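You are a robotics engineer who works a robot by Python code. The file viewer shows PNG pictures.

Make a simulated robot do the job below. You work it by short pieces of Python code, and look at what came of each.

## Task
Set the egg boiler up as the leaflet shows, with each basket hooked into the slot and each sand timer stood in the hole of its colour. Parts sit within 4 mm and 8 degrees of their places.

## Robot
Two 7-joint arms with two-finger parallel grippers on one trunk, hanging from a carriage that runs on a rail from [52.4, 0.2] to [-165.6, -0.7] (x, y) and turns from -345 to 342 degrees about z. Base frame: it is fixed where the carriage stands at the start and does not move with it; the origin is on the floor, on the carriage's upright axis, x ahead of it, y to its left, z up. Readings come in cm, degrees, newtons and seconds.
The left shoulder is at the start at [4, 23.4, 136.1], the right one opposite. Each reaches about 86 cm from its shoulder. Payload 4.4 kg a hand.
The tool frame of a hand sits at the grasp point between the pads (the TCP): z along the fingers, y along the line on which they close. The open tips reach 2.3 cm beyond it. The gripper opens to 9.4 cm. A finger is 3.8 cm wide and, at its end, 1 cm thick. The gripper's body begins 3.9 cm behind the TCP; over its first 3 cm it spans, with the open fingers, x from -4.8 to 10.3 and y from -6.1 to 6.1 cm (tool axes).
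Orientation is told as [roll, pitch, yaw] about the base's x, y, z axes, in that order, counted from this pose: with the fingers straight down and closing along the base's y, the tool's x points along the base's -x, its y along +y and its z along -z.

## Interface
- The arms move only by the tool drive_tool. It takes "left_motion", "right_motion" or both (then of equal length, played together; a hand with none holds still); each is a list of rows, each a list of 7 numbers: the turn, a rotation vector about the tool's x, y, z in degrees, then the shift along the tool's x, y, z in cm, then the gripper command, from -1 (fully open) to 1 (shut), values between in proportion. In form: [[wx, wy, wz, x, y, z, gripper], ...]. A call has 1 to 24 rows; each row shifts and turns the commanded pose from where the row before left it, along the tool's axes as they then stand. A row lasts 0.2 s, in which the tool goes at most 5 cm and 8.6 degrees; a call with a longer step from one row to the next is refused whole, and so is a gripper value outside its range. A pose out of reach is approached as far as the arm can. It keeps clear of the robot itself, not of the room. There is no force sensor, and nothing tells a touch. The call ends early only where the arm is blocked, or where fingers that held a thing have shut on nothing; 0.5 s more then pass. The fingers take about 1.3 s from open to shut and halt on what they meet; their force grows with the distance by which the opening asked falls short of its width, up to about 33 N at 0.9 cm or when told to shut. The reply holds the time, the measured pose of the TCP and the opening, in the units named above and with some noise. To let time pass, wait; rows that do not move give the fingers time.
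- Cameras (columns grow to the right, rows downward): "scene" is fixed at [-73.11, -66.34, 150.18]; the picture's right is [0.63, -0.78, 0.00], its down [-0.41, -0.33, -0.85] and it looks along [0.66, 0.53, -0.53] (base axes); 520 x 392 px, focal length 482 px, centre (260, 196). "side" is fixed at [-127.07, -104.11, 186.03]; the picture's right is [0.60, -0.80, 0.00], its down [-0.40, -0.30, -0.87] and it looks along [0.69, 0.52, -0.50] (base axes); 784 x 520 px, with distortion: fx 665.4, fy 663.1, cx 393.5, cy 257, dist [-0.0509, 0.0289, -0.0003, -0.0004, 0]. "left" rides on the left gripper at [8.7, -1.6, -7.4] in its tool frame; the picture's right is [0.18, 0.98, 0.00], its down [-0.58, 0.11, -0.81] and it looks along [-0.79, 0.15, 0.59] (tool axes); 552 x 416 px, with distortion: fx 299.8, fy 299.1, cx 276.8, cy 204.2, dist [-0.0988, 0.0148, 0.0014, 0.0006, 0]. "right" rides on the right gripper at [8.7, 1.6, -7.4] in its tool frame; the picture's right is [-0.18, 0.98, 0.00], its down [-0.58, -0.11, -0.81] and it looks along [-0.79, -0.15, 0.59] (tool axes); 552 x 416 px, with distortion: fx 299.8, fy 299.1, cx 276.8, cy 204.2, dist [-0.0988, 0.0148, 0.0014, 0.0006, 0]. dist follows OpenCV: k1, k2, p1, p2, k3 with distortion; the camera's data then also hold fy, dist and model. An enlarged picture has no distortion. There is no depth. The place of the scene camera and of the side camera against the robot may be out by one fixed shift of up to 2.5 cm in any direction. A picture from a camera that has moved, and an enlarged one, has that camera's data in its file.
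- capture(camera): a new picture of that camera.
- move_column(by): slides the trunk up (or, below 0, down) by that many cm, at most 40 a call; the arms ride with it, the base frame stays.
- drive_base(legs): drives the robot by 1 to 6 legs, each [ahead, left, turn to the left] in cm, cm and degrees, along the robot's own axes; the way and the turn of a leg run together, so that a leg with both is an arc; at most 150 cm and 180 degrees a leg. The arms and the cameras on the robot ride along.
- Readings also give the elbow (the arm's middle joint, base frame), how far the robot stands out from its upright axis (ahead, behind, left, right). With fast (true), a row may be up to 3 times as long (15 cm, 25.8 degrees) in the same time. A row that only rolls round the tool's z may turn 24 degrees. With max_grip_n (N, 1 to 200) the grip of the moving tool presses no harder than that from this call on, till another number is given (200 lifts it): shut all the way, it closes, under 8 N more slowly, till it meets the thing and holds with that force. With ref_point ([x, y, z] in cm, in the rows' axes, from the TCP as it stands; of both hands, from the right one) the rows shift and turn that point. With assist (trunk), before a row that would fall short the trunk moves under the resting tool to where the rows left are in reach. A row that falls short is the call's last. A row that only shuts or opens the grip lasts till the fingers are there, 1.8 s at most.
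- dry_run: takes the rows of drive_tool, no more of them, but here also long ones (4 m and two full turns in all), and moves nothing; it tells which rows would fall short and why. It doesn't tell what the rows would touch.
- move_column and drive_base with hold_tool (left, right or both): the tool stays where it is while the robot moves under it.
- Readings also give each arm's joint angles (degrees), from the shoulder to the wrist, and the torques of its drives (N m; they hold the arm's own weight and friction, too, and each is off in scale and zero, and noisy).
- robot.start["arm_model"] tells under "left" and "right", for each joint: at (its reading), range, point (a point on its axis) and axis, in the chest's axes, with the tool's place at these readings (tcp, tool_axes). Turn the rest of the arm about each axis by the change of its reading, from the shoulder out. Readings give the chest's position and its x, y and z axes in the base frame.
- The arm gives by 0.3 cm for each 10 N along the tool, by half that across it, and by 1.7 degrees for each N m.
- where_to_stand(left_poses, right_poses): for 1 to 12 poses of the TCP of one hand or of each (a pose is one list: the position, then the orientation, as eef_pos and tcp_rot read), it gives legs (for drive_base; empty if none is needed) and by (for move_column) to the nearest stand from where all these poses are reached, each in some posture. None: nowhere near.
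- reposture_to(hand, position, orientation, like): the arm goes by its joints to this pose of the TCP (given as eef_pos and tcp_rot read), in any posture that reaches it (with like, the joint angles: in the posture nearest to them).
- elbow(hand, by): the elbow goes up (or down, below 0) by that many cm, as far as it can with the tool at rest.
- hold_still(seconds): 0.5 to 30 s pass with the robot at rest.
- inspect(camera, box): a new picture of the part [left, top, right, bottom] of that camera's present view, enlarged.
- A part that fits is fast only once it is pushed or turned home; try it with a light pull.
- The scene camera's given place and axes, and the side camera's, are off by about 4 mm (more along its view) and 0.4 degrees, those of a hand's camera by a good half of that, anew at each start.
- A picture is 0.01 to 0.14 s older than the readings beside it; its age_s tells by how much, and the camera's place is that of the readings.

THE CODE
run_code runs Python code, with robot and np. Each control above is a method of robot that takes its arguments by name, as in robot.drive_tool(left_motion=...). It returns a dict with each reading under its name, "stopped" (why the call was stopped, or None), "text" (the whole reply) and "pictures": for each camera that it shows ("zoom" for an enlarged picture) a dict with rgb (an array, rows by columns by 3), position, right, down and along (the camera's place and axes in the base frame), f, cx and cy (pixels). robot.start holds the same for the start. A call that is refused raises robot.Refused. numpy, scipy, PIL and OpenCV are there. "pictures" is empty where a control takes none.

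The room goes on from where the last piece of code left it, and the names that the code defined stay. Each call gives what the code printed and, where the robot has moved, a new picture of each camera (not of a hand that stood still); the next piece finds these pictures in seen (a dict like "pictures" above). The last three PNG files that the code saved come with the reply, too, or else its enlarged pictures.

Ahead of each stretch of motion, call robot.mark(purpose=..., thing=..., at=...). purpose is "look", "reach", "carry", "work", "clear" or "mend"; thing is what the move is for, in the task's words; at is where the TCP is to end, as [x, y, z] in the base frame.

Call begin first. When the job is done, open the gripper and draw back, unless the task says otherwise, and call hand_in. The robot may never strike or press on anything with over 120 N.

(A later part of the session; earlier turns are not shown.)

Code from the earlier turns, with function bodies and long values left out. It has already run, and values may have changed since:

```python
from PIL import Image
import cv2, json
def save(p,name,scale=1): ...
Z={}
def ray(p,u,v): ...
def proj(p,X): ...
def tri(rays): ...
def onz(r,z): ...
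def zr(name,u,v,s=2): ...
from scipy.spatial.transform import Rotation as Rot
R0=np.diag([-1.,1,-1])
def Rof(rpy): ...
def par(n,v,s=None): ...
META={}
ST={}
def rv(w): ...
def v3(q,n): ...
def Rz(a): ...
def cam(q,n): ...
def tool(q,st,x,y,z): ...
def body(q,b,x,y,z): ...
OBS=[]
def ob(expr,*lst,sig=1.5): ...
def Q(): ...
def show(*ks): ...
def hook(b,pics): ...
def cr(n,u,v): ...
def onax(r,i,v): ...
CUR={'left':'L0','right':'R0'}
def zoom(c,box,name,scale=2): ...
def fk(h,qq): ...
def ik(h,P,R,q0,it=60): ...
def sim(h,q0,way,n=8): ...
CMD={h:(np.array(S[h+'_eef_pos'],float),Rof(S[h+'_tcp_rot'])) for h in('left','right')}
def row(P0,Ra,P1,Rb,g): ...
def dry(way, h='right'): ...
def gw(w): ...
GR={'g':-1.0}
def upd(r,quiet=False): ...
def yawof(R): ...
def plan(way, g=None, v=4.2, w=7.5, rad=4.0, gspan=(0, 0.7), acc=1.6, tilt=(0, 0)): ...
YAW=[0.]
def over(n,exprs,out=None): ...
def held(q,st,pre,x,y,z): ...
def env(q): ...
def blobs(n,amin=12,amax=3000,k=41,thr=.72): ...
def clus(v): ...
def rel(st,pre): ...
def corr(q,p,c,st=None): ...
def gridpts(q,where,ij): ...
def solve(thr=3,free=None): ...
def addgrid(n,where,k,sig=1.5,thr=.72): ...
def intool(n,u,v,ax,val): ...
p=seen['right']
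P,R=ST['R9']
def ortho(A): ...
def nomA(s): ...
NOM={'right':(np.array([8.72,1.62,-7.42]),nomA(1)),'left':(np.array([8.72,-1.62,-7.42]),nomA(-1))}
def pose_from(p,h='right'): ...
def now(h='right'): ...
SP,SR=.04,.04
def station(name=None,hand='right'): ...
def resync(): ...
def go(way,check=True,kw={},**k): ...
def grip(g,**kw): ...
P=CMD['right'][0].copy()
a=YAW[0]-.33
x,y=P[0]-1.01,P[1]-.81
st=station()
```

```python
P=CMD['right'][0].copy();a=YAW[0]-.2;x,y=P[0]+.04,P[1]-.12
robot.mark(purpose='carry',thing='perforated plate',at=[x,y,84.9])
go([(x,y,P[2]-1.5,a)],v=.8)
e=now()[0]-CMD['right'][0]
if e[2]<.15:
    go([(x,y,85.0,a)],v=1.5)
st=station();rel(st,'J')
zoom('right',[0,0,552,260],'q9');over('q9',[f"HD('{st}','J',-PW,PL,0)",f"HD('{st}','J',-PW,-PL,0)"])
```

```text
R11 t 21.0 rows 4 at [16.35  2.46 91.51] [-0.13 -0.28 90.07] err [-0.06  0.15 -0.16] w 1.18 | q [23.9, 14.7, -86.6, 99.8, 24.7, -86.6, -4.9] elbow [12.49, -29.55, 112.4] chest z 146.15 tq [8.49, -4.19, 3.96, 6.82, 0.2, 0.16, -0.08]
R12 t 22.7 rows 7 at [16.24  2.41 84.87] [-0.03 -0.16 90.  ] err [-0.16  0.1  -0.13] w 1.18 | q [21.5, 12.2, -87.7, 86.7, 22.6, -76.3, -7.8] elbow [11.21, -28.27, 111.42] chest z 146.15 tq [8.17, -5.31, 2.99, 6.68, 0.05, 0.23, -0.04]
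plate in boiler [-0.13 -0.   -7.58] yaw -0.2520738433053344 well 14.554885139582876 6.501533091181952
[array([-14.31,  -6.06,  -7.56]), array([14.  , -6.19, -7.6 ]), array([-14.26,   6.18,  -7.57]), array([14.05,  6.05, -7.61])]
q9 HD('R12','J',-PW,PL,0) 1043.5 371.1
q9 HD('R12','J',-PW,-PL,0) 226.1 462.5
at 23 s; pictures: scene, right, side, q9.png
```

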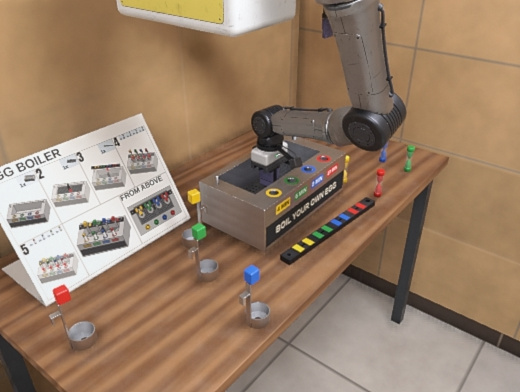

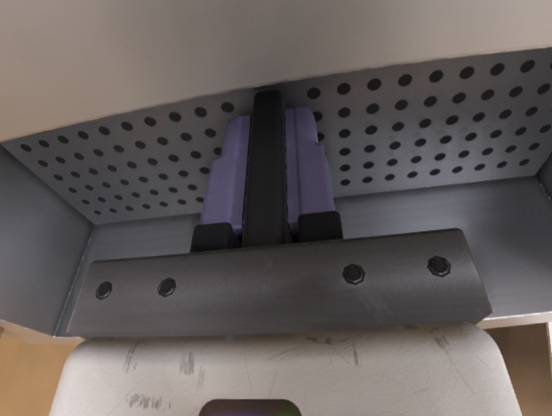

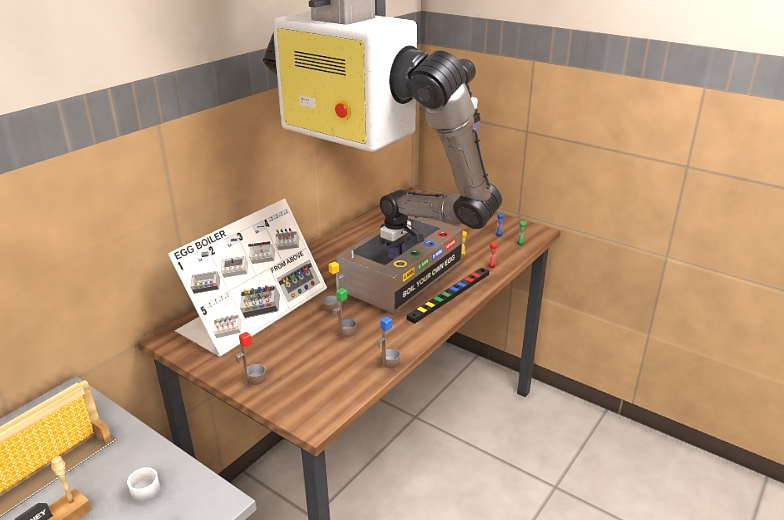

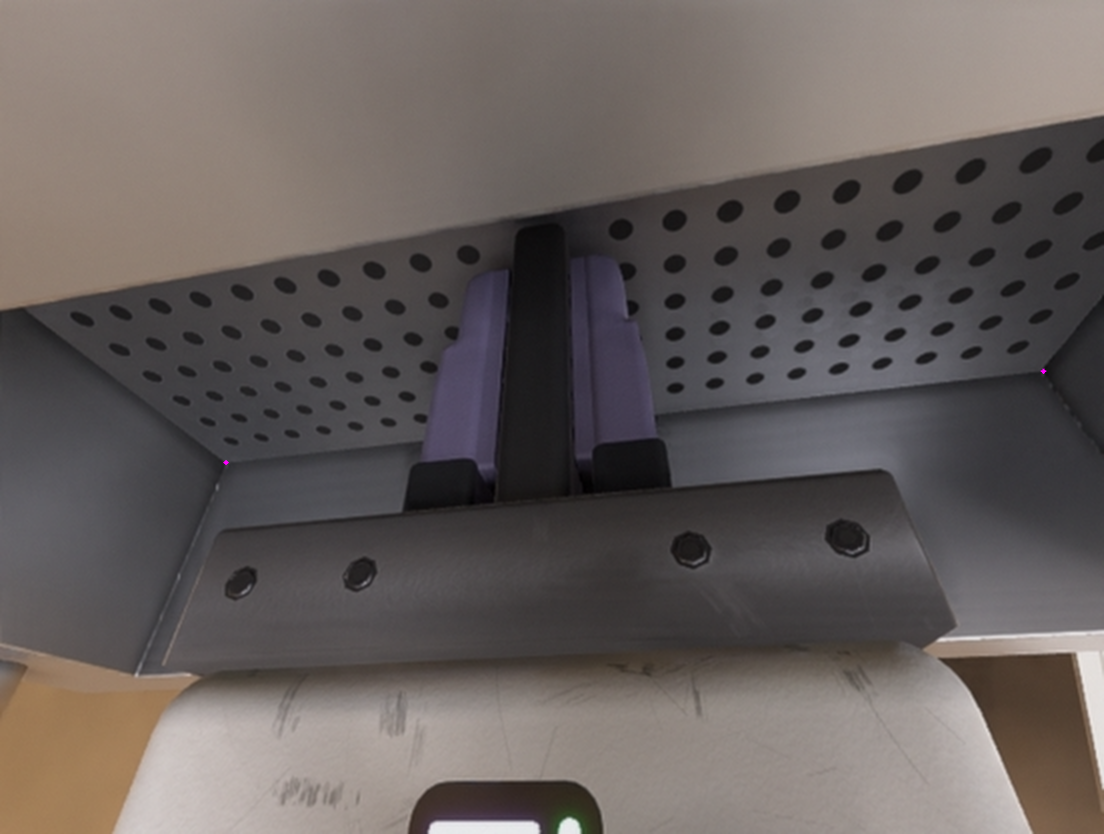

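```python
P=CMD['right'][0].copy();a=YAW[0]
robot.mark(purpose='clear',thing='perforated plate',at=[16.2,-2,100])
grip(gw(3.2))
go([(P[0],P[1],95,a),(16.2,-2,100,80)],g=gw(5.5),rad=3)
st=station()
zoom('right',[0,0,276,230],'r1');over('r1',['B(Bpx,Bpy,BH+Bph)','B(BL,BW,BH)','B(Bwl,Bwb,BH)','B(Bwl,Bwf,BH)'])
zoom('right',[276,0,552,230],'r2');over('r2',['B(-Bpx,Bpy,BH+Bph)','B(-BL,BW,BH)','B(-Bwl,Bwb,BH)','B(-Bwl,Bwf,BH)'])
```

```text
R13 grip t 23.7 w 3.16 at [16.24  2.44 84.87] err [-0.17  0.13 -0.13] None tq [8.13, -4.29, 3.11, 6.07, 0.13, 0.08, -0.06]
R14 t 25.4 rows 6 at [16.04 -1.98 99.98] [-0.16 -0.12 79.86] err [-0.16  0.02 -0.02] w 5.48 | q [23.6, 21.8, -80.9, 118.4, 27.0, -99.4, 5.7] elbow [12.06, -34.41, 113.37] chest z 146.07 tq [8.03, -1.95, 3.47, 6.17, 0.08, -0.02, -0.02]
r1 B(Bpx,Bpy,BH+Bph) 584.2 758.7
r1 B(BL,BW,BH) 649.8 783.1
r1 B(Bwl,Bwb,BH) 708.6 726.4
r1 B(Bwl,Bwf,BH) 341.3 387.7
r2 B(-Bpx,Bpy,BH+Bph) 1029.4 395.8
r2 B(-BL,BW,BH) 994.9 466.8
r2 B(-Bwl,Bwb,BH) 819.8 450.5
r2 B(-Bwl,Bwf,BH) 1058.6 -358.3
at 25 s; pictures: scene, right, side, r1.png, r2.png
```

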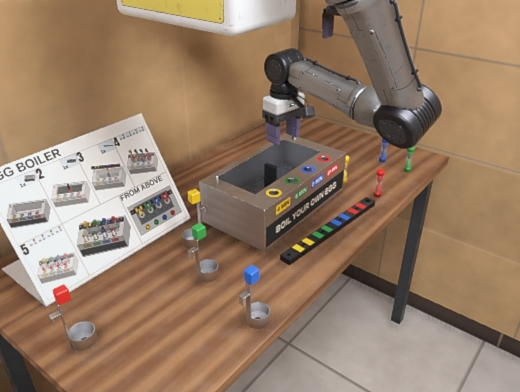

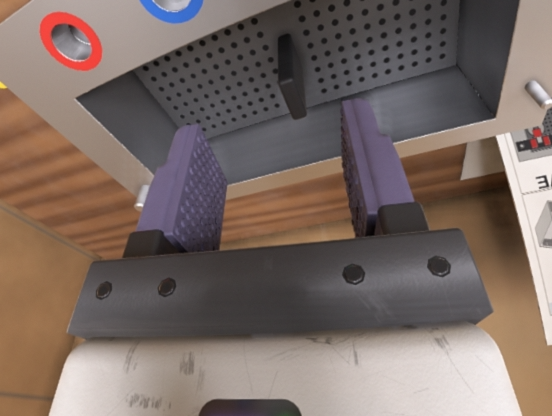

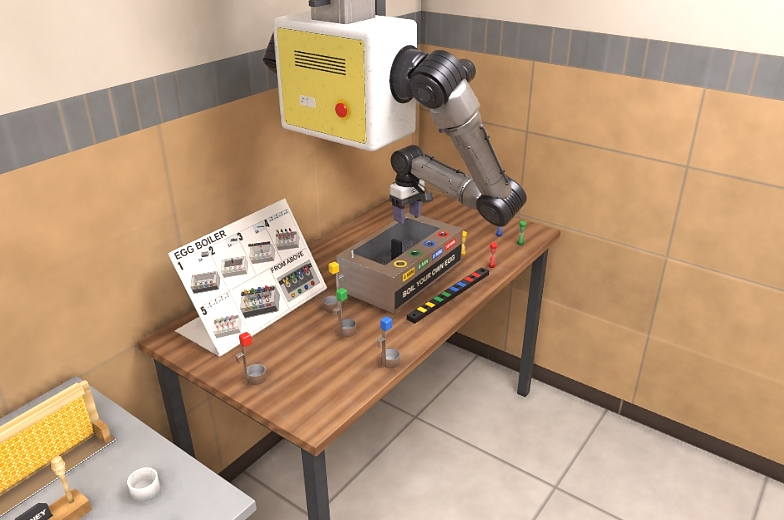

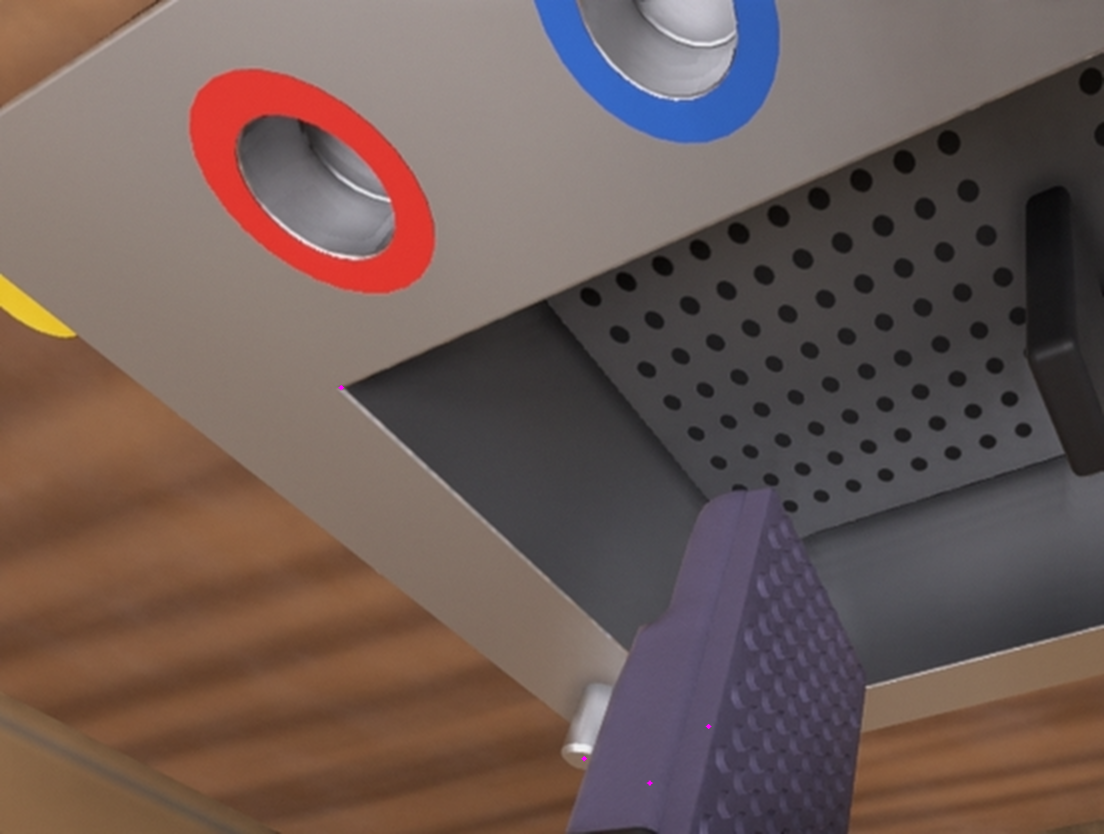

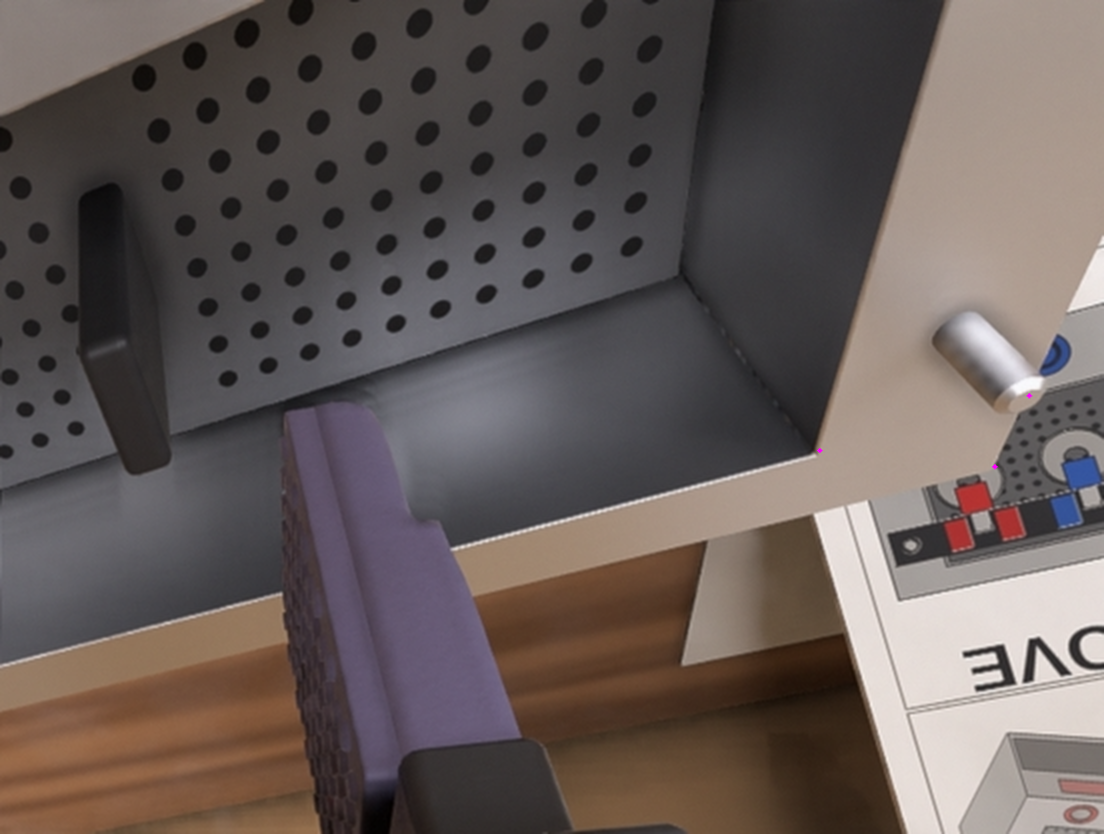

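```python
HUE={'r':0,'y':24,'g':66,'b':109}
def cmask(n,c,smin=110):
    hsv=cv2.cvtColor(cv2.GaussianBlur(Z[n]['rgb'].astype(np.uint8),(0,0),.6),cv2.COLOR_RGB2HSV).astype(int)
    dh=np.abs((hsv[...,0]-HUE[c]+90)%180-90)
    return ((dh<(6 if c in'ry' else 14))&(hsv[...,1]>smin)&(hsv[...,2]>60)).astype(np.uint8)
def back(n,uv,z):
    c=cam(Q(),n);d=np.outer((uv[:,0]/2-c['cx'])/c['f'],c['right'])+np.outer((uv[:,1]/2-c['cy'])/c['f'],c['down'])+c['along']
    return c['position']+d*((z-c['position'][2])/d[:,2])[:,None]
def circ(X):
    A=np.c_[2*X[:,:2],np.ones(len(X))];s=np.linalg.lstsq(A,(X[:,:2]**2).sum(1),rcond=None)[0];return s[:2],np.sqrt(s[2]+s[:2]@s[:2])
def ring(n,c):
    q=Q();k='ygbr'.index(c)-1.5;C=body(q,'B',k*q['Bhs'],q['Bhy'],q['BH'])
    m=cv2.resize(cmask(n,c)*255,None,fx=2,fy=2,interpolation=cv2.INTER_LINEAR)>127
    cs,_=cv2.findContours(m.astype(np.uint8),cv2.RETR_LIST,cv2.CHAIN_APPROX_NONE);uv=np.vstack([x[:,0] for x in cs])+.5
    uv=uv[(uv.min(1)>3)&(uv[:,0]<m.shape[1]-3)&(uv[:,1]<m.shape[0]-3)]
    X=back(n,uv,C[2]+.03);r=np.linalg.norm(X[:,:2]-C[:2],axis=1)
    co,ro=circ(X[abs(r-2)<.25]);ci,ri=circ(X[abs(r-1.27)<.25]);print(n,c,'outer',co-C[:2],ro,'inner',ci-C[:2],ri)
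    return f'B({k}*Bhs,Bhy,BH)',(n,*(proj(cam(q,n),np.r_[co,C[2]])[0]*2))
ob(*ring('r1','r'),sig=1);ob(*ring('r1','b'))
ob('B(Bwl,Bwf,BH)',('r1',342,387));ob('B(-Bwl,Bwb,BH)',('r2',816,454));ob('B(-BL,BW,BH)',('r2',994,469),sig=2);ob('B(-Bpx,Bpy,BH+Bph)',('r2',1024,400))
ob('B(Bpx,Bpy,BH+Bph)',('q8',95,478));ob('B(BL,BW,BH)',('q8',175,485));ob('B(Bwl,Bwb,BH)',('q9',136,675),sig=2)
solve();show('zt','B','R1','R8','R9','right');show('Rx','Ry','Ra','RL','RW','RH','Rs')
q=Q()
# hole depth from the floor line of the red hole
C=body(q,'B',1.5*q['Bhs'],q['Bhy'],q['BH'])
for dpt in(2,2.5,3,3.5): print(dpt,np.linalg.norm(back('r1',np.array([[350.,186],[320,157],[385,201]]),C[2]-dpt)[:,:2]-C[:2],axis=1))
zb=q['zt']+q['RH']
print('slot',[Rz(-q['Ra'])@(X-body(q,'R',-1.5*q['Rs'],0,0)) for X in back('s3',np.array([(379.,752),(420,726),(435,733),(393,760)]),zb)])
print('patch',[Rz(-q['Ra'])@(X-body(q,'R',-1.5*q['Rs'],0,0)) for X in back('s3',np.array([(274.,771),(325,738),(423,787),(373,820),(389,697),(438,665),(537,713),(487,745)]),zb)])
```

```text
r1 r outer [0.06 0.02] 1.910484394100439 inner [0.07 0.04] 1.2353424983771517
r1 b outer [0.04 0.03] 1.8813392880386672 inner [0.04 0.04] 1.254526979964497
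cost 163.9 rms 0.70  h1 0.18 p1 0.19 s2 0.35 c2 0.28 p5 0.22 p4 0.25 q4 0.21 q5 0.20 q1 0.23 q2 0.28
right_p0=0.02±0.01; right_r0=-0.18±0.09; right_p1=-0.09±0.06; right_r1=-0.05±0.05; right_p2=-0.07±0.06; right_r2=0.16±0.04; zt=75.98±0.10; Bx=16.37±0.03; By=0.05±0.04; Ba=0.24±0.06; BL=18.48±0.03; BW=10.47±0.02; BH=13.02±0.06; Bwl=14.55±0.03; Bwb=8.48±0.03; Bwf=-4.54±0.02; Bwz=4.03±0.06; Bhy=-7.60±0.02; Bhs=7.51±0.02; Bpx=16.52±0.03; Bpy=5.99±0.02; Bph=2.41±0.02; R8_p0=-0.00±0.03; R8_r0=-0.01±0.04; R8_p1=-0.01±0.03; R8_r1=0.07±0.04; R8_p2=0.02±0.03; R8_r2=-0.04±0.03; right_f=-0.16±0.14; R9_p0=0.02±0.03; R9_r0=-0.01±0.04; R9_p1=0.01±0.02; R9_r1=-0.06±0.03; R9_p2=-0.10±0.02; R9_r2=-0.00±0.03; right_cx=0.07±0.08; right_cy=0.16±0.16; Bf=0.86±0.07; R10_p0=-0.01±0.04; R10_r0=0.00±0.04; R10_p1=0.04±0.04; R10_r1=-0.01±0.04; R10_p2=0.03±0.03; R10_r2=0.01±0.04; R12_p0=0.02±0.04; R12_r0=0.00±0.04; R12_p1=-0.02±0.04; R12_r1=-0.01±0.04; R12_p2=0.04±0.04; R12_r2=-0.01±0.04; R14_p0=-0.03±0.03; R14_r0=-0.01±0.04; R14_p1=-0.02±0.03; R14_r1=-0.01±0.04; R14_p2=-0.02±0.03; R14_r2=0.02±0.04
Rx=16.46±0.07; Ry=-17.84±0.05; Ra=-5.72±0.07; RL=18.02±0.03; RW=1.53±0.01; RH=1.56±0.02; Rs=7.51±0.02
2 [1.07 1.04 1.09]
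2.5 [1.46 1.43 1.39]
3 [1.85 1.82 1.73]
3.5 [2.25 2.21 2.08]
slot [array([-0.65,  0.17,  1.56]), array([0.63, 0.16, 1.56]), array([ 0.64, -0.23,  1.56]), array([-0.69, -0.23,  1.56])]
patch [array([-2.61,  1.31,  1.56]), array([-1.  ,  1.31,  1.56]), array([-1.02, -1.3 ,  1.56]), array([-2.6 , -1.31,  1.56]), array([1.02, 1.31, 1.56]), array([2.61, 1.33, 1.56]), array([ 2.61, -1.31,  1.56]), array([ 1.02, -1.3 ,  1.56])]
at 25 s; pictures: none, as the robot has not moved
```

```python
q=Q();rx,ry,ra=q['Rx'],q['Ry'],q['Ra']
robot.mark(purpose='reach',thing='slotted rail',at=[rx,ry,78.55])
go([(rx,ry+1.5,96,20),(rx+.1,ry,85.5,ra)],rad=7)
st=station()
sl=[f'Rl({k}*Rs,0,RH)' for k in(-.5,.5,1.5)]
zoom('right',[170,0,380,260],'r3');over('r3',sl+['Rl(Bpx,0,RH)'])
```

```text
R15 t 28.6 rows 14 at [ 16.64 -17.58  85.32] [ 0.19  0.09 -5.75] err [ 0.09  0.27 -0.18] w 5.48 | q [-2.3, 32.8, -53.3, 102.0, 17.8, -74.0, 59.3] elbow [-2.37, -41.51, 113.4] chest z 146.07 tq [4.04, 4.79, 2.07, 6.22, 0.08, 0.18, -0.09]
r3 Rl(-0.5*Rs,0,RH) 486.8 28.0
r3 Rl(0.5*Rs,0,RH) 575.8 433.2
r3 Rl(1.5*Rs,0,RH) 622.5 645.5
r3 Rl(Bpx,0,RH) 643.8 742.4
at 29 s; pictures: scene, right, side, r3.png
```

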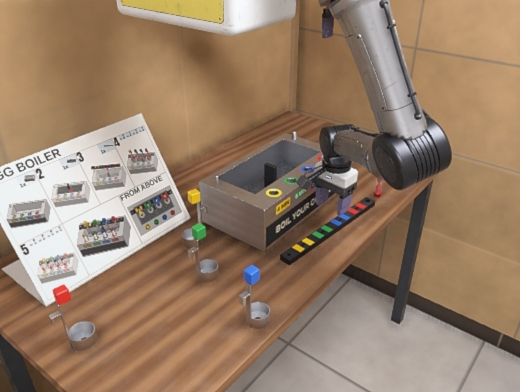

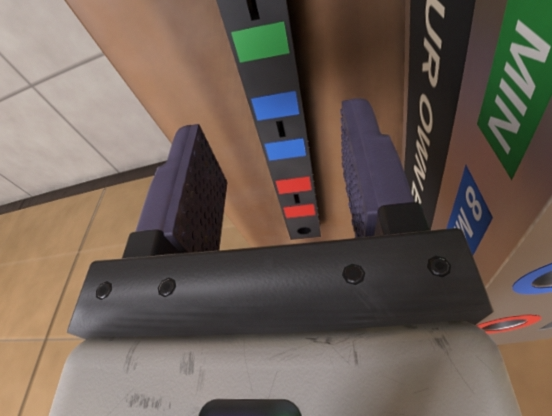

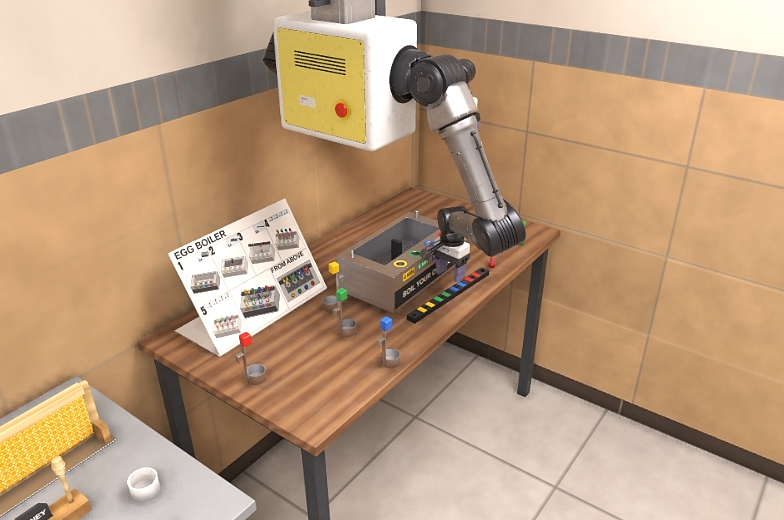

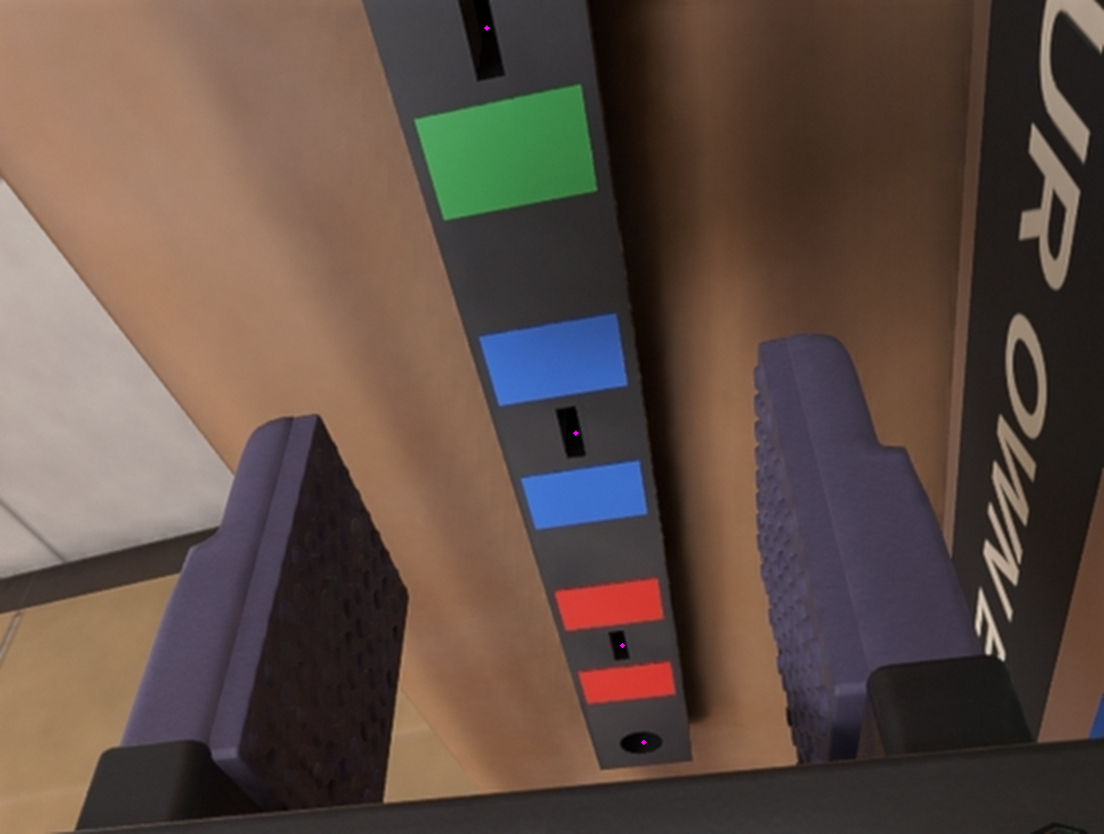

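```python
for k,v in dict(Rpa=1.0,Rpb=2.6,Rpw=1.3).items(): par(k,v,.1)
def patches(n,fn,ks=range(4),verbose=False):
    # centroid of each colour patch, measured in the rail's plane; fn(x,y)->world
    q=Q();c=cam(q,n);im=cv2.resize(Z[n]['rgb'].astype(np.uint8),None,fx=2,fy=2,interpolation=cv2.INTER_LINEAR).astype(np.float32);out=[]
    for k in ks:
        for s in(-1,1):
            x0=(k-1.5)*q['Rs']+s*1.8;y0=0
            cs=np.array([(x0+a,b) for a in(-1.05,1.05) for b in(-1.45,1.45)]);uv=proj(c,[fn(*p) for p in cs])*2
            if uv.min()<0 or uv[:,0].max()>im.shape[1] or uv[:,1].max()>im.shape[0]: continue
            Hh=cv2.getPerspectiveTransform(cs.astype(np.float32),uv.astype(np.float32));cx,cy=x0,0
            gx,gy=np.meshgrid(np.arange(-1.25,1.25,.01)+x0,np.arange(-1.8,1.8,.01))
            m=cv2.perspectiveTransform(np.stack([gx,gy],-1),Hh).astype(np.float32)-.5;w=cv2.remap(im,m[...,0],m[...,1],cv2.INTER_LINEAR)
            col=np.median(w[140:220,100:150].reshape(-1,3),0);u=col-col.mean()
            if np.linalg.norm(u)<40: continue
            t=((w-w.mean(2,keepdims=True))@u)/(u@u)>.55
            nn,lab,stt,cen=cv2.connectedComponentsWithStats(t.astype(np.uint8));i=lab[180,125]
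            A=stt[i,4]*1e-4
            if i==0 or abs(A-4.16)>.4:
                if verbose: print('  skip',n,k,s,A)
                continue
            cx,cy=gx[lab==i].mean(),gy[lab==i].mean();p=cv2.perspectiveTransform(np.array([[[cx,cy]]]),Hh)[0,0]
            if verbose: print('  ',n,k,s,'off %.3f %.3f area %.2f'%(cx-x0,cy,A))
            out.append((f'{k-1.5}*Rs+{s*1.8}',p))
    return out
q=Q()
for n in('r3','s3','c3'):
    for ex,p in patches(n,lambda x,y:body(q,'R',x,y,q['RH']),verbose=(n=='r3')): ob(f'Rl({ex},0,RH)',(n,*p),sig=1)
ob('Rl(Bpx,0,RH)',('r3',641.5,742.5));ob('Rl(RL,-RW,RH)',('r3',600,769));ob('Rl(RL,RW,RH)',('r3',691,761))
solve();show('zt','B','R15');show('Rx','Ry','Ra','RL','RW','RH','Rs')
q=Q()
print('slot',[Rz(-q['Ra'])@(X-body(q,'R',.5*q['Rs'],0,0)) for X in back('r3',np.array([(556.,409),(577,406),(586,455),(566,458)]),q['zt']+q['RH'])])
zoom('right',[245,100,325,160],'r4')
err=now()[0]-CMD['right'][0]
go([(q['Rx']-err[0],q['Ry']-err[1],q['zt']+2.5-err[2],q['Ra'])],v=2.2,g=gw(4.6))
print(now()[0]-body(q,'R',0,0,0))
```

```text
r3 1 1 off -0.011 -0.105 area 4.25
   r3 2 -1 off 0.001 -0.110 area 4.29
   r3 2 1 off 0.010 -0.097 area 4.31
   r3 3 -1 off 0.019 -0.094 area 4.33
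   r3 3 1 off 0.042 -0.091 area 4.36
cost 169.2 rms 0.68  h1 0.18 p1 0.19 s2 0.35 c2 0.28 p5 0.22 p4 0.25 q4 0.21 q5 0.21 q1 0.23 q2 0.28
zt=76.03±0.09; Bx=16.37±0.03; By=0.03±0.03; Ba=0.26±0.06; BL=18.48±0.03; BW=10.47±0.02; BH=12.98±0.04; Bwl=14.55±0.03; Bwb=8.48±0.03; Bwf=-4.54±0.02; Bwz=3.99±0.05; Bhy=-7.61±0.02; Bhs=7.51±0.02; Bpx=16.52±0.02; Bpy=5.99±0.02; Bph=2.41±0.02; Bf=0.82±0.05; R15_p0=-0.00±0.03; R15_r0=0.00±0.04; R15_p1=0.04±0.03; R15_r1=-0.01±0.04; R15_p2=0.01±0.03; R15_r2=-0.00±0.04
Rx=16.40±0.04; Ry=-17.89±0.03; Ra=-5.69±0.06; RL=18.01±0.03; RW=1.53±0.01; RH=1.58±0.02; Rs=7.51±0.01
slot [array([-0.69, -0.19,  1.58]), array([-0.68,  0.24,  1.58]), array([0.62, 0.21, 1.58]), array([ 0.62, -0.22,  1.58])]
R16 t 30.1 rows 6 at [ 16.38 -17.96  78.42] [ 0.22  0.11 -5.73] err [ 0.07  0.19 -0.29] w 4.58 | q [-1.7, 28.2, -54.0, 86.8, 16.6, -63.3, 56.0] elbow [-1.75, -38.86, 112.15] chest z 146.07 tq [3.52, 3.07, 1.94, 5.37, 0.08, 0.12, -0.06]
[-0.02 -0.07  2.39]
at 30 s; pictures: scene, right, side, r4.png
```

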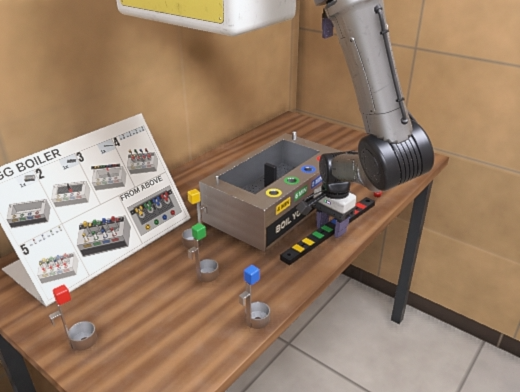

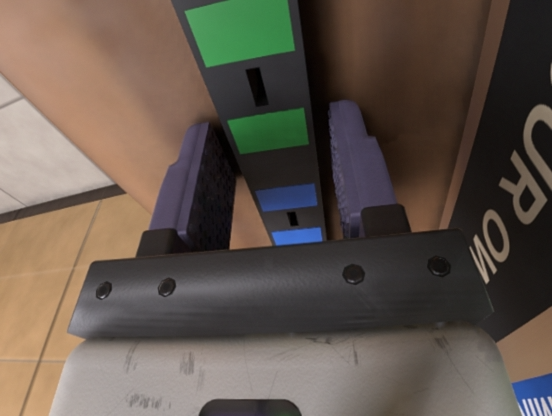

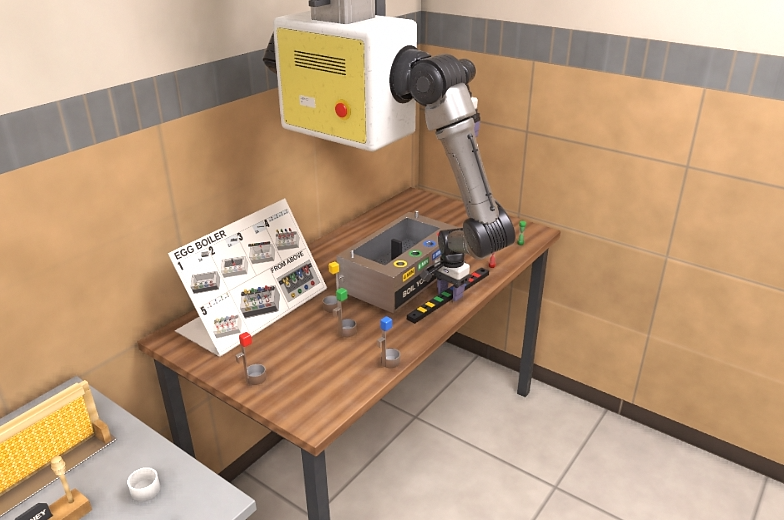

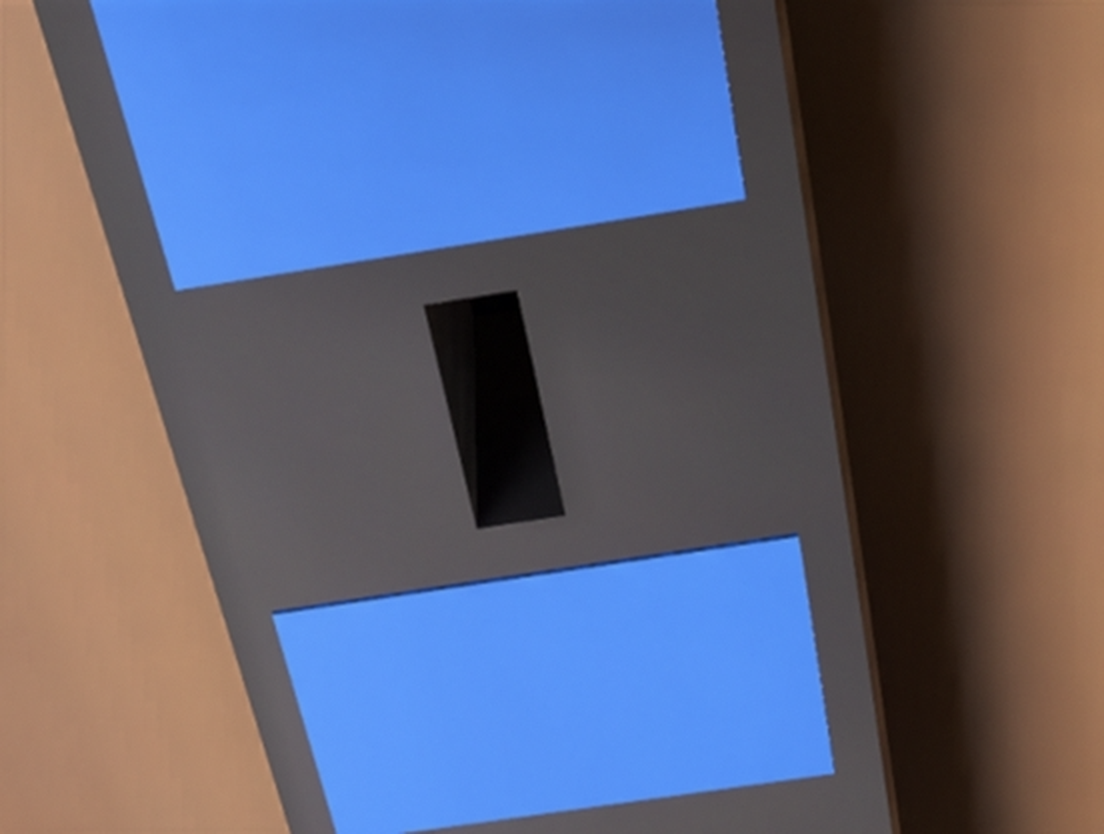

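```python
for i,o in enumerate(OBS):
    if o[0].startswith('Rl(') and '1.8,0,RH)' in o[0]:
        ex=o[0][:-1]+'+.04)';OBS[i]=(ex,compile(ex,'e','eval'))+o[2:]
st=station();zoom('right',[160,0,380,250],'r5',0)
q=Q()
for ex,p in patches('r5',lambda x,y:body(q,'R',x,y,q['RH']+.04),verbose=True): ob(f'Rl({ex},0,RH+.04)',('r5',*p),sig=1)
grip(1)
pc=body(q,'B',0,q['Bpy'],q['BH']);print(pc)
robot.mark(purpose='carry',thing='slotted rail',at=[pc[0],pc[1],pc[2]+2.4])
P=CMD['right'][0].copy()
go([(P[0],P[1],96.5,YAW[0]),(pc[0],pc[1],96.5,q['Ba']),(pc[0],pc[1],94.5,q['Ba'])],rad=[5,1])
st=station()
zoom('right',[160,0,380,250],'r6',0)
for k,v in dict(Nx=0,Ny=0,Nz=.83,Nr0=0,Nr1=0,Nr2=0).items(): par(k,v,.5)
RN=lambda x,y,z=0:f"HD('{st}','N',-({x}),{y},{z})"
cs=[RN('-RL','RW'),RN('-RL','-RW'),RN('-RL','RW','RH'),RN('-RL','-RW','RH'),RN('-Bpx',0),'B(-Bpx,Bpy,BH+Bph)','B(-Bpx,Bpy,BH)']
ce=[RN('RL','RW'),RN('RL','-RW'),RN('RL','-RW','RH'),RN('Bpx',0),'B(Bpx,Bpy,BH+Bph)','B(Bpx,Bpy,BH)']
def zat(c,X,name,f=6,scale=2):
    p=robot.capture(camera=c)['pictures'][c];H_,W_=p['rgb'].shape[:2]
    if isinstance(X,str): X=eval(X,env(Q()))
    u,v=proj(corr(Q(),p,c),X)[0];w,h=W_/f/2,H_/f/2;u=np.clip(u,w,W_-w);v=np.clip(v,h,H_-h)
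    return zoom(c,[u-w,v-h,u+w,v+h],name,scale)
zat('scene',RN('-Bpx+4',0),'r7');over('r7',cs)
zat('scene',RN('Bpx-4',0),'r8');over('r8',ce)
```

```text
r5 2 -1 off -0.144 0.106 area 4.10
   r5 2 1 off -0.261 0.066 area 3.85
R17 grip t 31.1 w 3.05 at [ 16.34 -17.98  78.42] err [ 0.03  0.18 -0.29] None tq [4.02, 3.5, 1.97, 5.31, 0.15, 0.02, -0.02]
[16.34  6.02 89.01]
R18 t 34.0 rows 12 at [16.23  6.38 94.27] [ 0.19 -0.22  0.26] err [-0.11  0.36 -0.23] w 3.05 | q [6.9, 4.6, -65.9, 99.4, 8.1, -97.7, 66.7] elbow [3.1, -23.73, 109.04] chest z 146.07 tq [6.1, -8.2, 1.06, 7.68, 0.15, 0.07, -0.06]
r7 HD('R18','N',-(-RL),RW,0) 286.6 470.9
r7 HD('R18','N',-(-RL),-RW,0) 396.1 516.2
r7 HD('R18','N',-(-RL),RW,RH) 291.4 537.7
r7 HD('R18','N',-(-RL),-RW,RH) 400.3 583.6
r7 HD('R18','N',-(-Bpx),0,0) 391.2 465.5
r7 B(-Bpx,Bpy,BH+Bph) 412.6 551.7
r7 B(-Bpx,Bpy,BH) 418.5 652.0
r8 HD('R18','N',-(RL),RW,0) 602.3 299.2
r8 HD('R18','N',-(RL),-RW,0) 706.5 330.7
r8 HD('R18','N',-(RL),-RW,RH) 703.8 391.0
r8 HD('R18','N',-(Bpx),0,0) 618.4 334.7
r8 B(Bpx,Bpy,BH+Bph) 630.6 416.9
r8 B(Bpx,Bpy,BH) 627.3 507.7
at 34 s; pictures: scene, right, side, r7.png, r8.png
```

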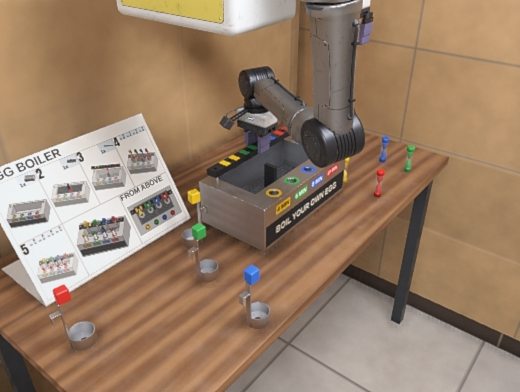

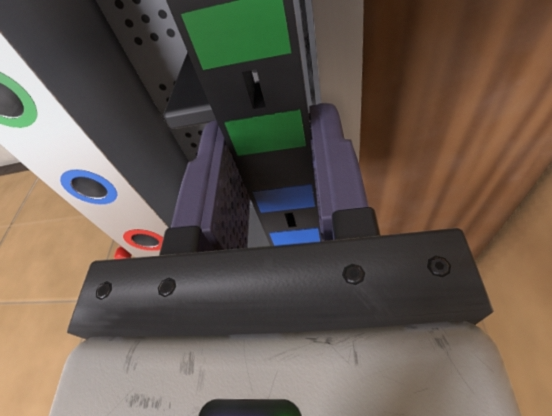

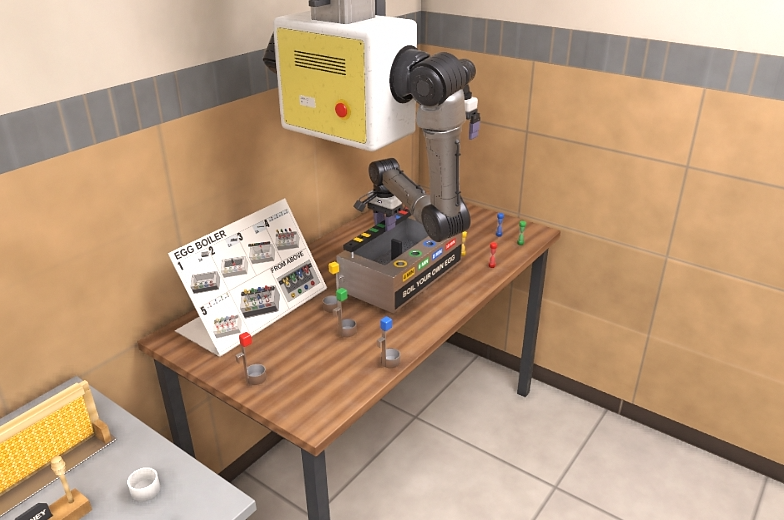

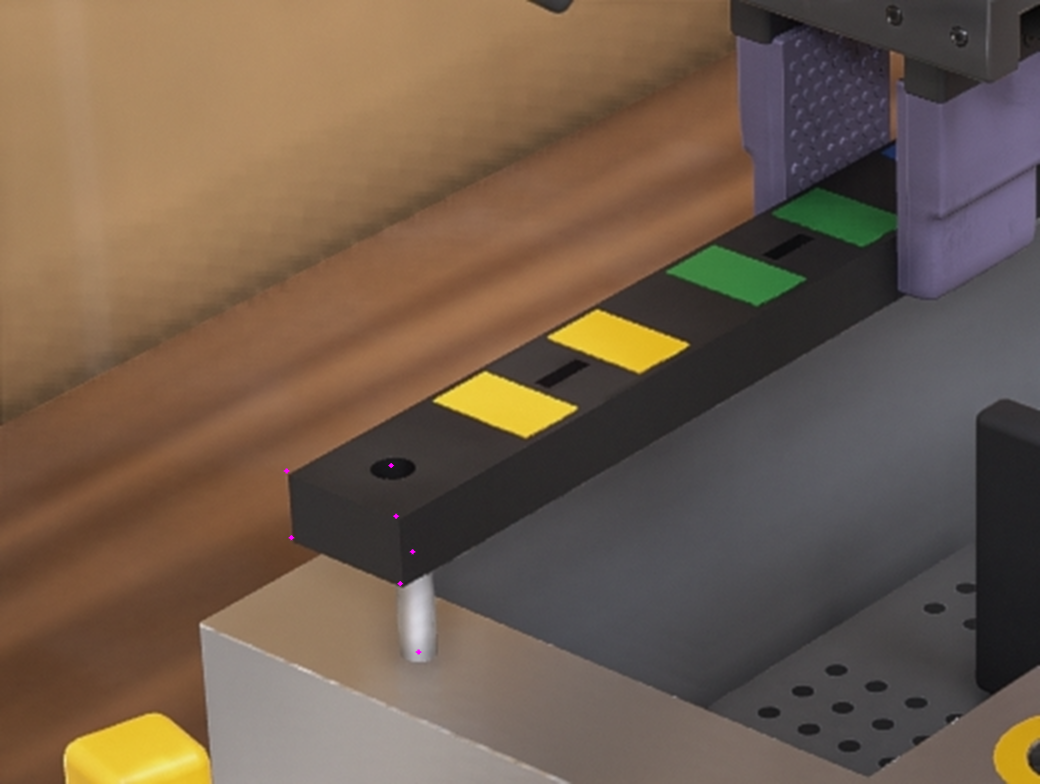

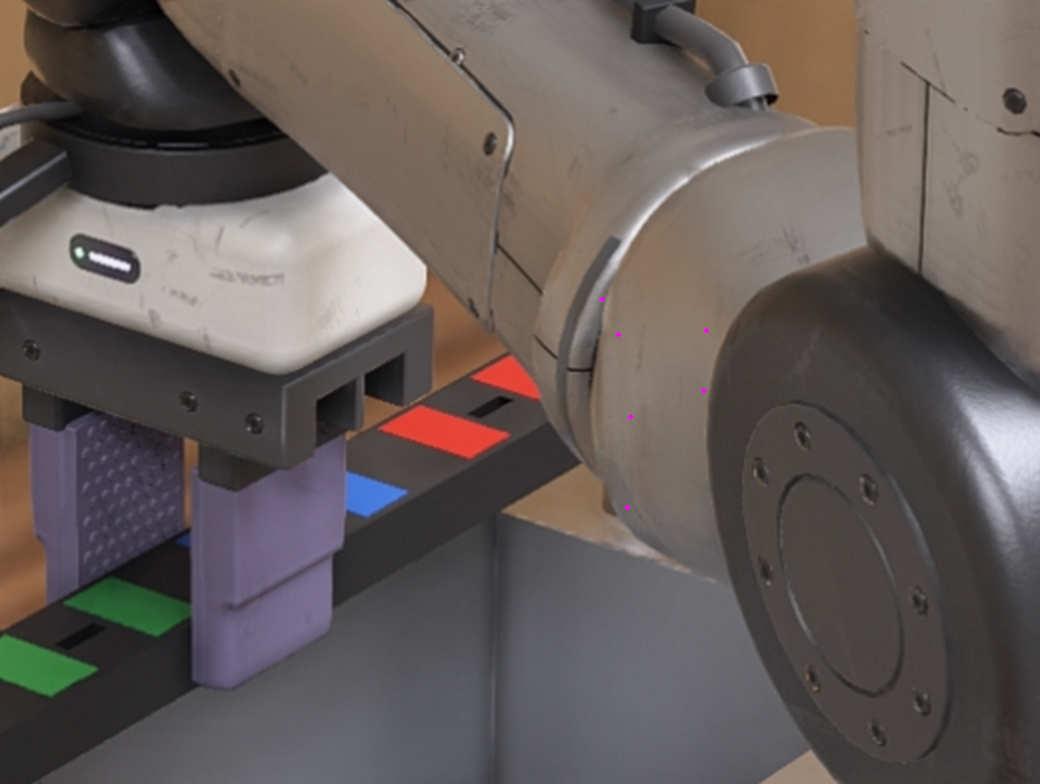

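```python
OBS[:]=[o for o in OBS if o[2]!='r5']
zoom('right',[160,0,360,250],'r6');zoom('right',[0,50,190,270],'r9')
zat('side',RN(0,0),'r10')
q=Q();fn=lambda x,y:held(q,st,'N',-x,y,-.04)
for n,ks in(('r6',[1,2]),('r7',[0,1]),('r8',[3]),('r10',range(4))):
    print(n,[e for e,p in patches(n,fn,ks,verbose=True)])
over('r6',[RN(f'{k}*Rs+{s}',b,-.04) for k in(-.5,.5) for s in(-2.6,-1,1,2.6) for b in(-1.3,1.3)])
Image.open('r9.png').save('r9.png');over('r10',cs+ce)
```

```text
r6 1 1 off -0.065 0.009 area 4.18
  skip r6 2 -1 3.684
  skip r6 2 1 3.7005000000000003
r6 ['-0.5*Rs+1.8']
   r7 0 -1 off -0.089 -0.131 area 4.45
   r7 0 1 off -0.077 -0.120 area 4.42
   r7 1 -1 off -0.085 -0.113 area 4.38
r7 ['-1.5*Rs+-1.8', '-1.5*Rs+1.8', '-0.5*Rs+-1.8']
   r8 3 -1 off -0.039 -0.059 area 4.40
  skip r8 3 1 3.6415
r8 ['1.5*Rs+-1.8']
   r10 0 -1 off -0.099 -0.160 area 4.34
   r10 0 1 off -0.086 -0.150 area 4.30
   r10 1 -1 off -0.090 -0.130 area 4.21
   r10 1 1 off -0.117 -0.113 area 4.08
   r10 3 -1 off -0.046 -0.136 area 4.07
r10 ['-1.5*Rs+-1.8', '-1.5*Rs+1.8', '-0.5*Rs+-1.8', '-0.5*Rs+1.8', '1.5*Rs+-1.8']
r6 HD('R18','N',-(-0.5*Rs+-2.6),-1.3,-0.04) 290.6 58.5
r6 HD('R18','N',-(-0.5*Rs+-2.6),1.3,-0.04) 623.4 -16.7
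r6 HD('R18','N',-(-0.5*Rs+-1),-1.3,-0.04) 371.2 255.0
r6 HD('R18','N',-(-0.5*Rs+-1),1.3,-0.04) 655.7 201.1
r6 HD('R18','N',-(-0.5*Rs+1),-1.3,-0.04) 443.5 431.1
r6 HD('R18','N',-(-0.5*Rs+1),1.3,-0.04) 684.2 393.0
r6 HD('R18','N',-(-0.5*Rs+2.6),-1.3,-0.04) 486.7 536.4
r6 HD('R18','N',-(-0.5*Rs+2.6),1.3,-0.04) 701.1 506.5
r6 HD('R18','N',-(0.5*Rs+-2.6),-1.3,-0.04) 534.4 652.7
r6 HD('R18','N',-(0.5*Rs+-2.6),1.3,-0.04) 719.5 630.6
r6 HD('R18','N',-(0.5*Rs+-1),-1.3,-0.04) 560.4 716.0
r6 HD('R18','N',-(0.5*Rs+-1),1.3,-0.04) 729.4 697.6
r6 HD('R18','N',-(0.5*Rs+1),-1.3,-0.04) 587.0 781.0
r6 HD('R18','N',-(0.5*Rs+1),1.3,-0.04) 739.6 766.0
r6 HD('R18','N',-(0.5*Rs+2.6),-1.3,-0.04) 604.8 824.3
r6 HD('R18','N',-(0.5*Rs+2.6),1.3,-0.04) 746.4 811.5
r10 HD('R18','N',-(-RL),RW,0) 285.1 772.4
r10 HD('R18','N',-(-RL),-RW,0) 382.6 808.6
r10 HD('R18','N',-(-RL),RW,RH) 287.7 829.0
r10 HD('R18','N',-(-RL),-RW,RH) 384.8 865.6
r10 HD('R18','N',-(-Bpx),0,0) 373.2 766.4
r10 B(-Bpx,Bpy,BH+Bph) 390.3 839.3
r10 B(-Bpx,Bpy,BH) 393.6 925.1
r10 HD('R18','N',-(RL),RW,0) 1133.7 261.1
r10 HD('R18','N',-(RL),-RW,0) 1226.1 289.4
r10 HD('R18','N',-(RL),-RW,RH) 1225.0 341.7
r10 HD('R18','N',-(Bpx),0,0) 1148.5 294.2
r10 B(Bpx,Bpy,BH+Bph) 1160.7 365.5
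r10 B(Bpx,Bpy,BH) 1159.5 444.8
at 34 s; pictures: r6.png, r9.png, r10.png
```

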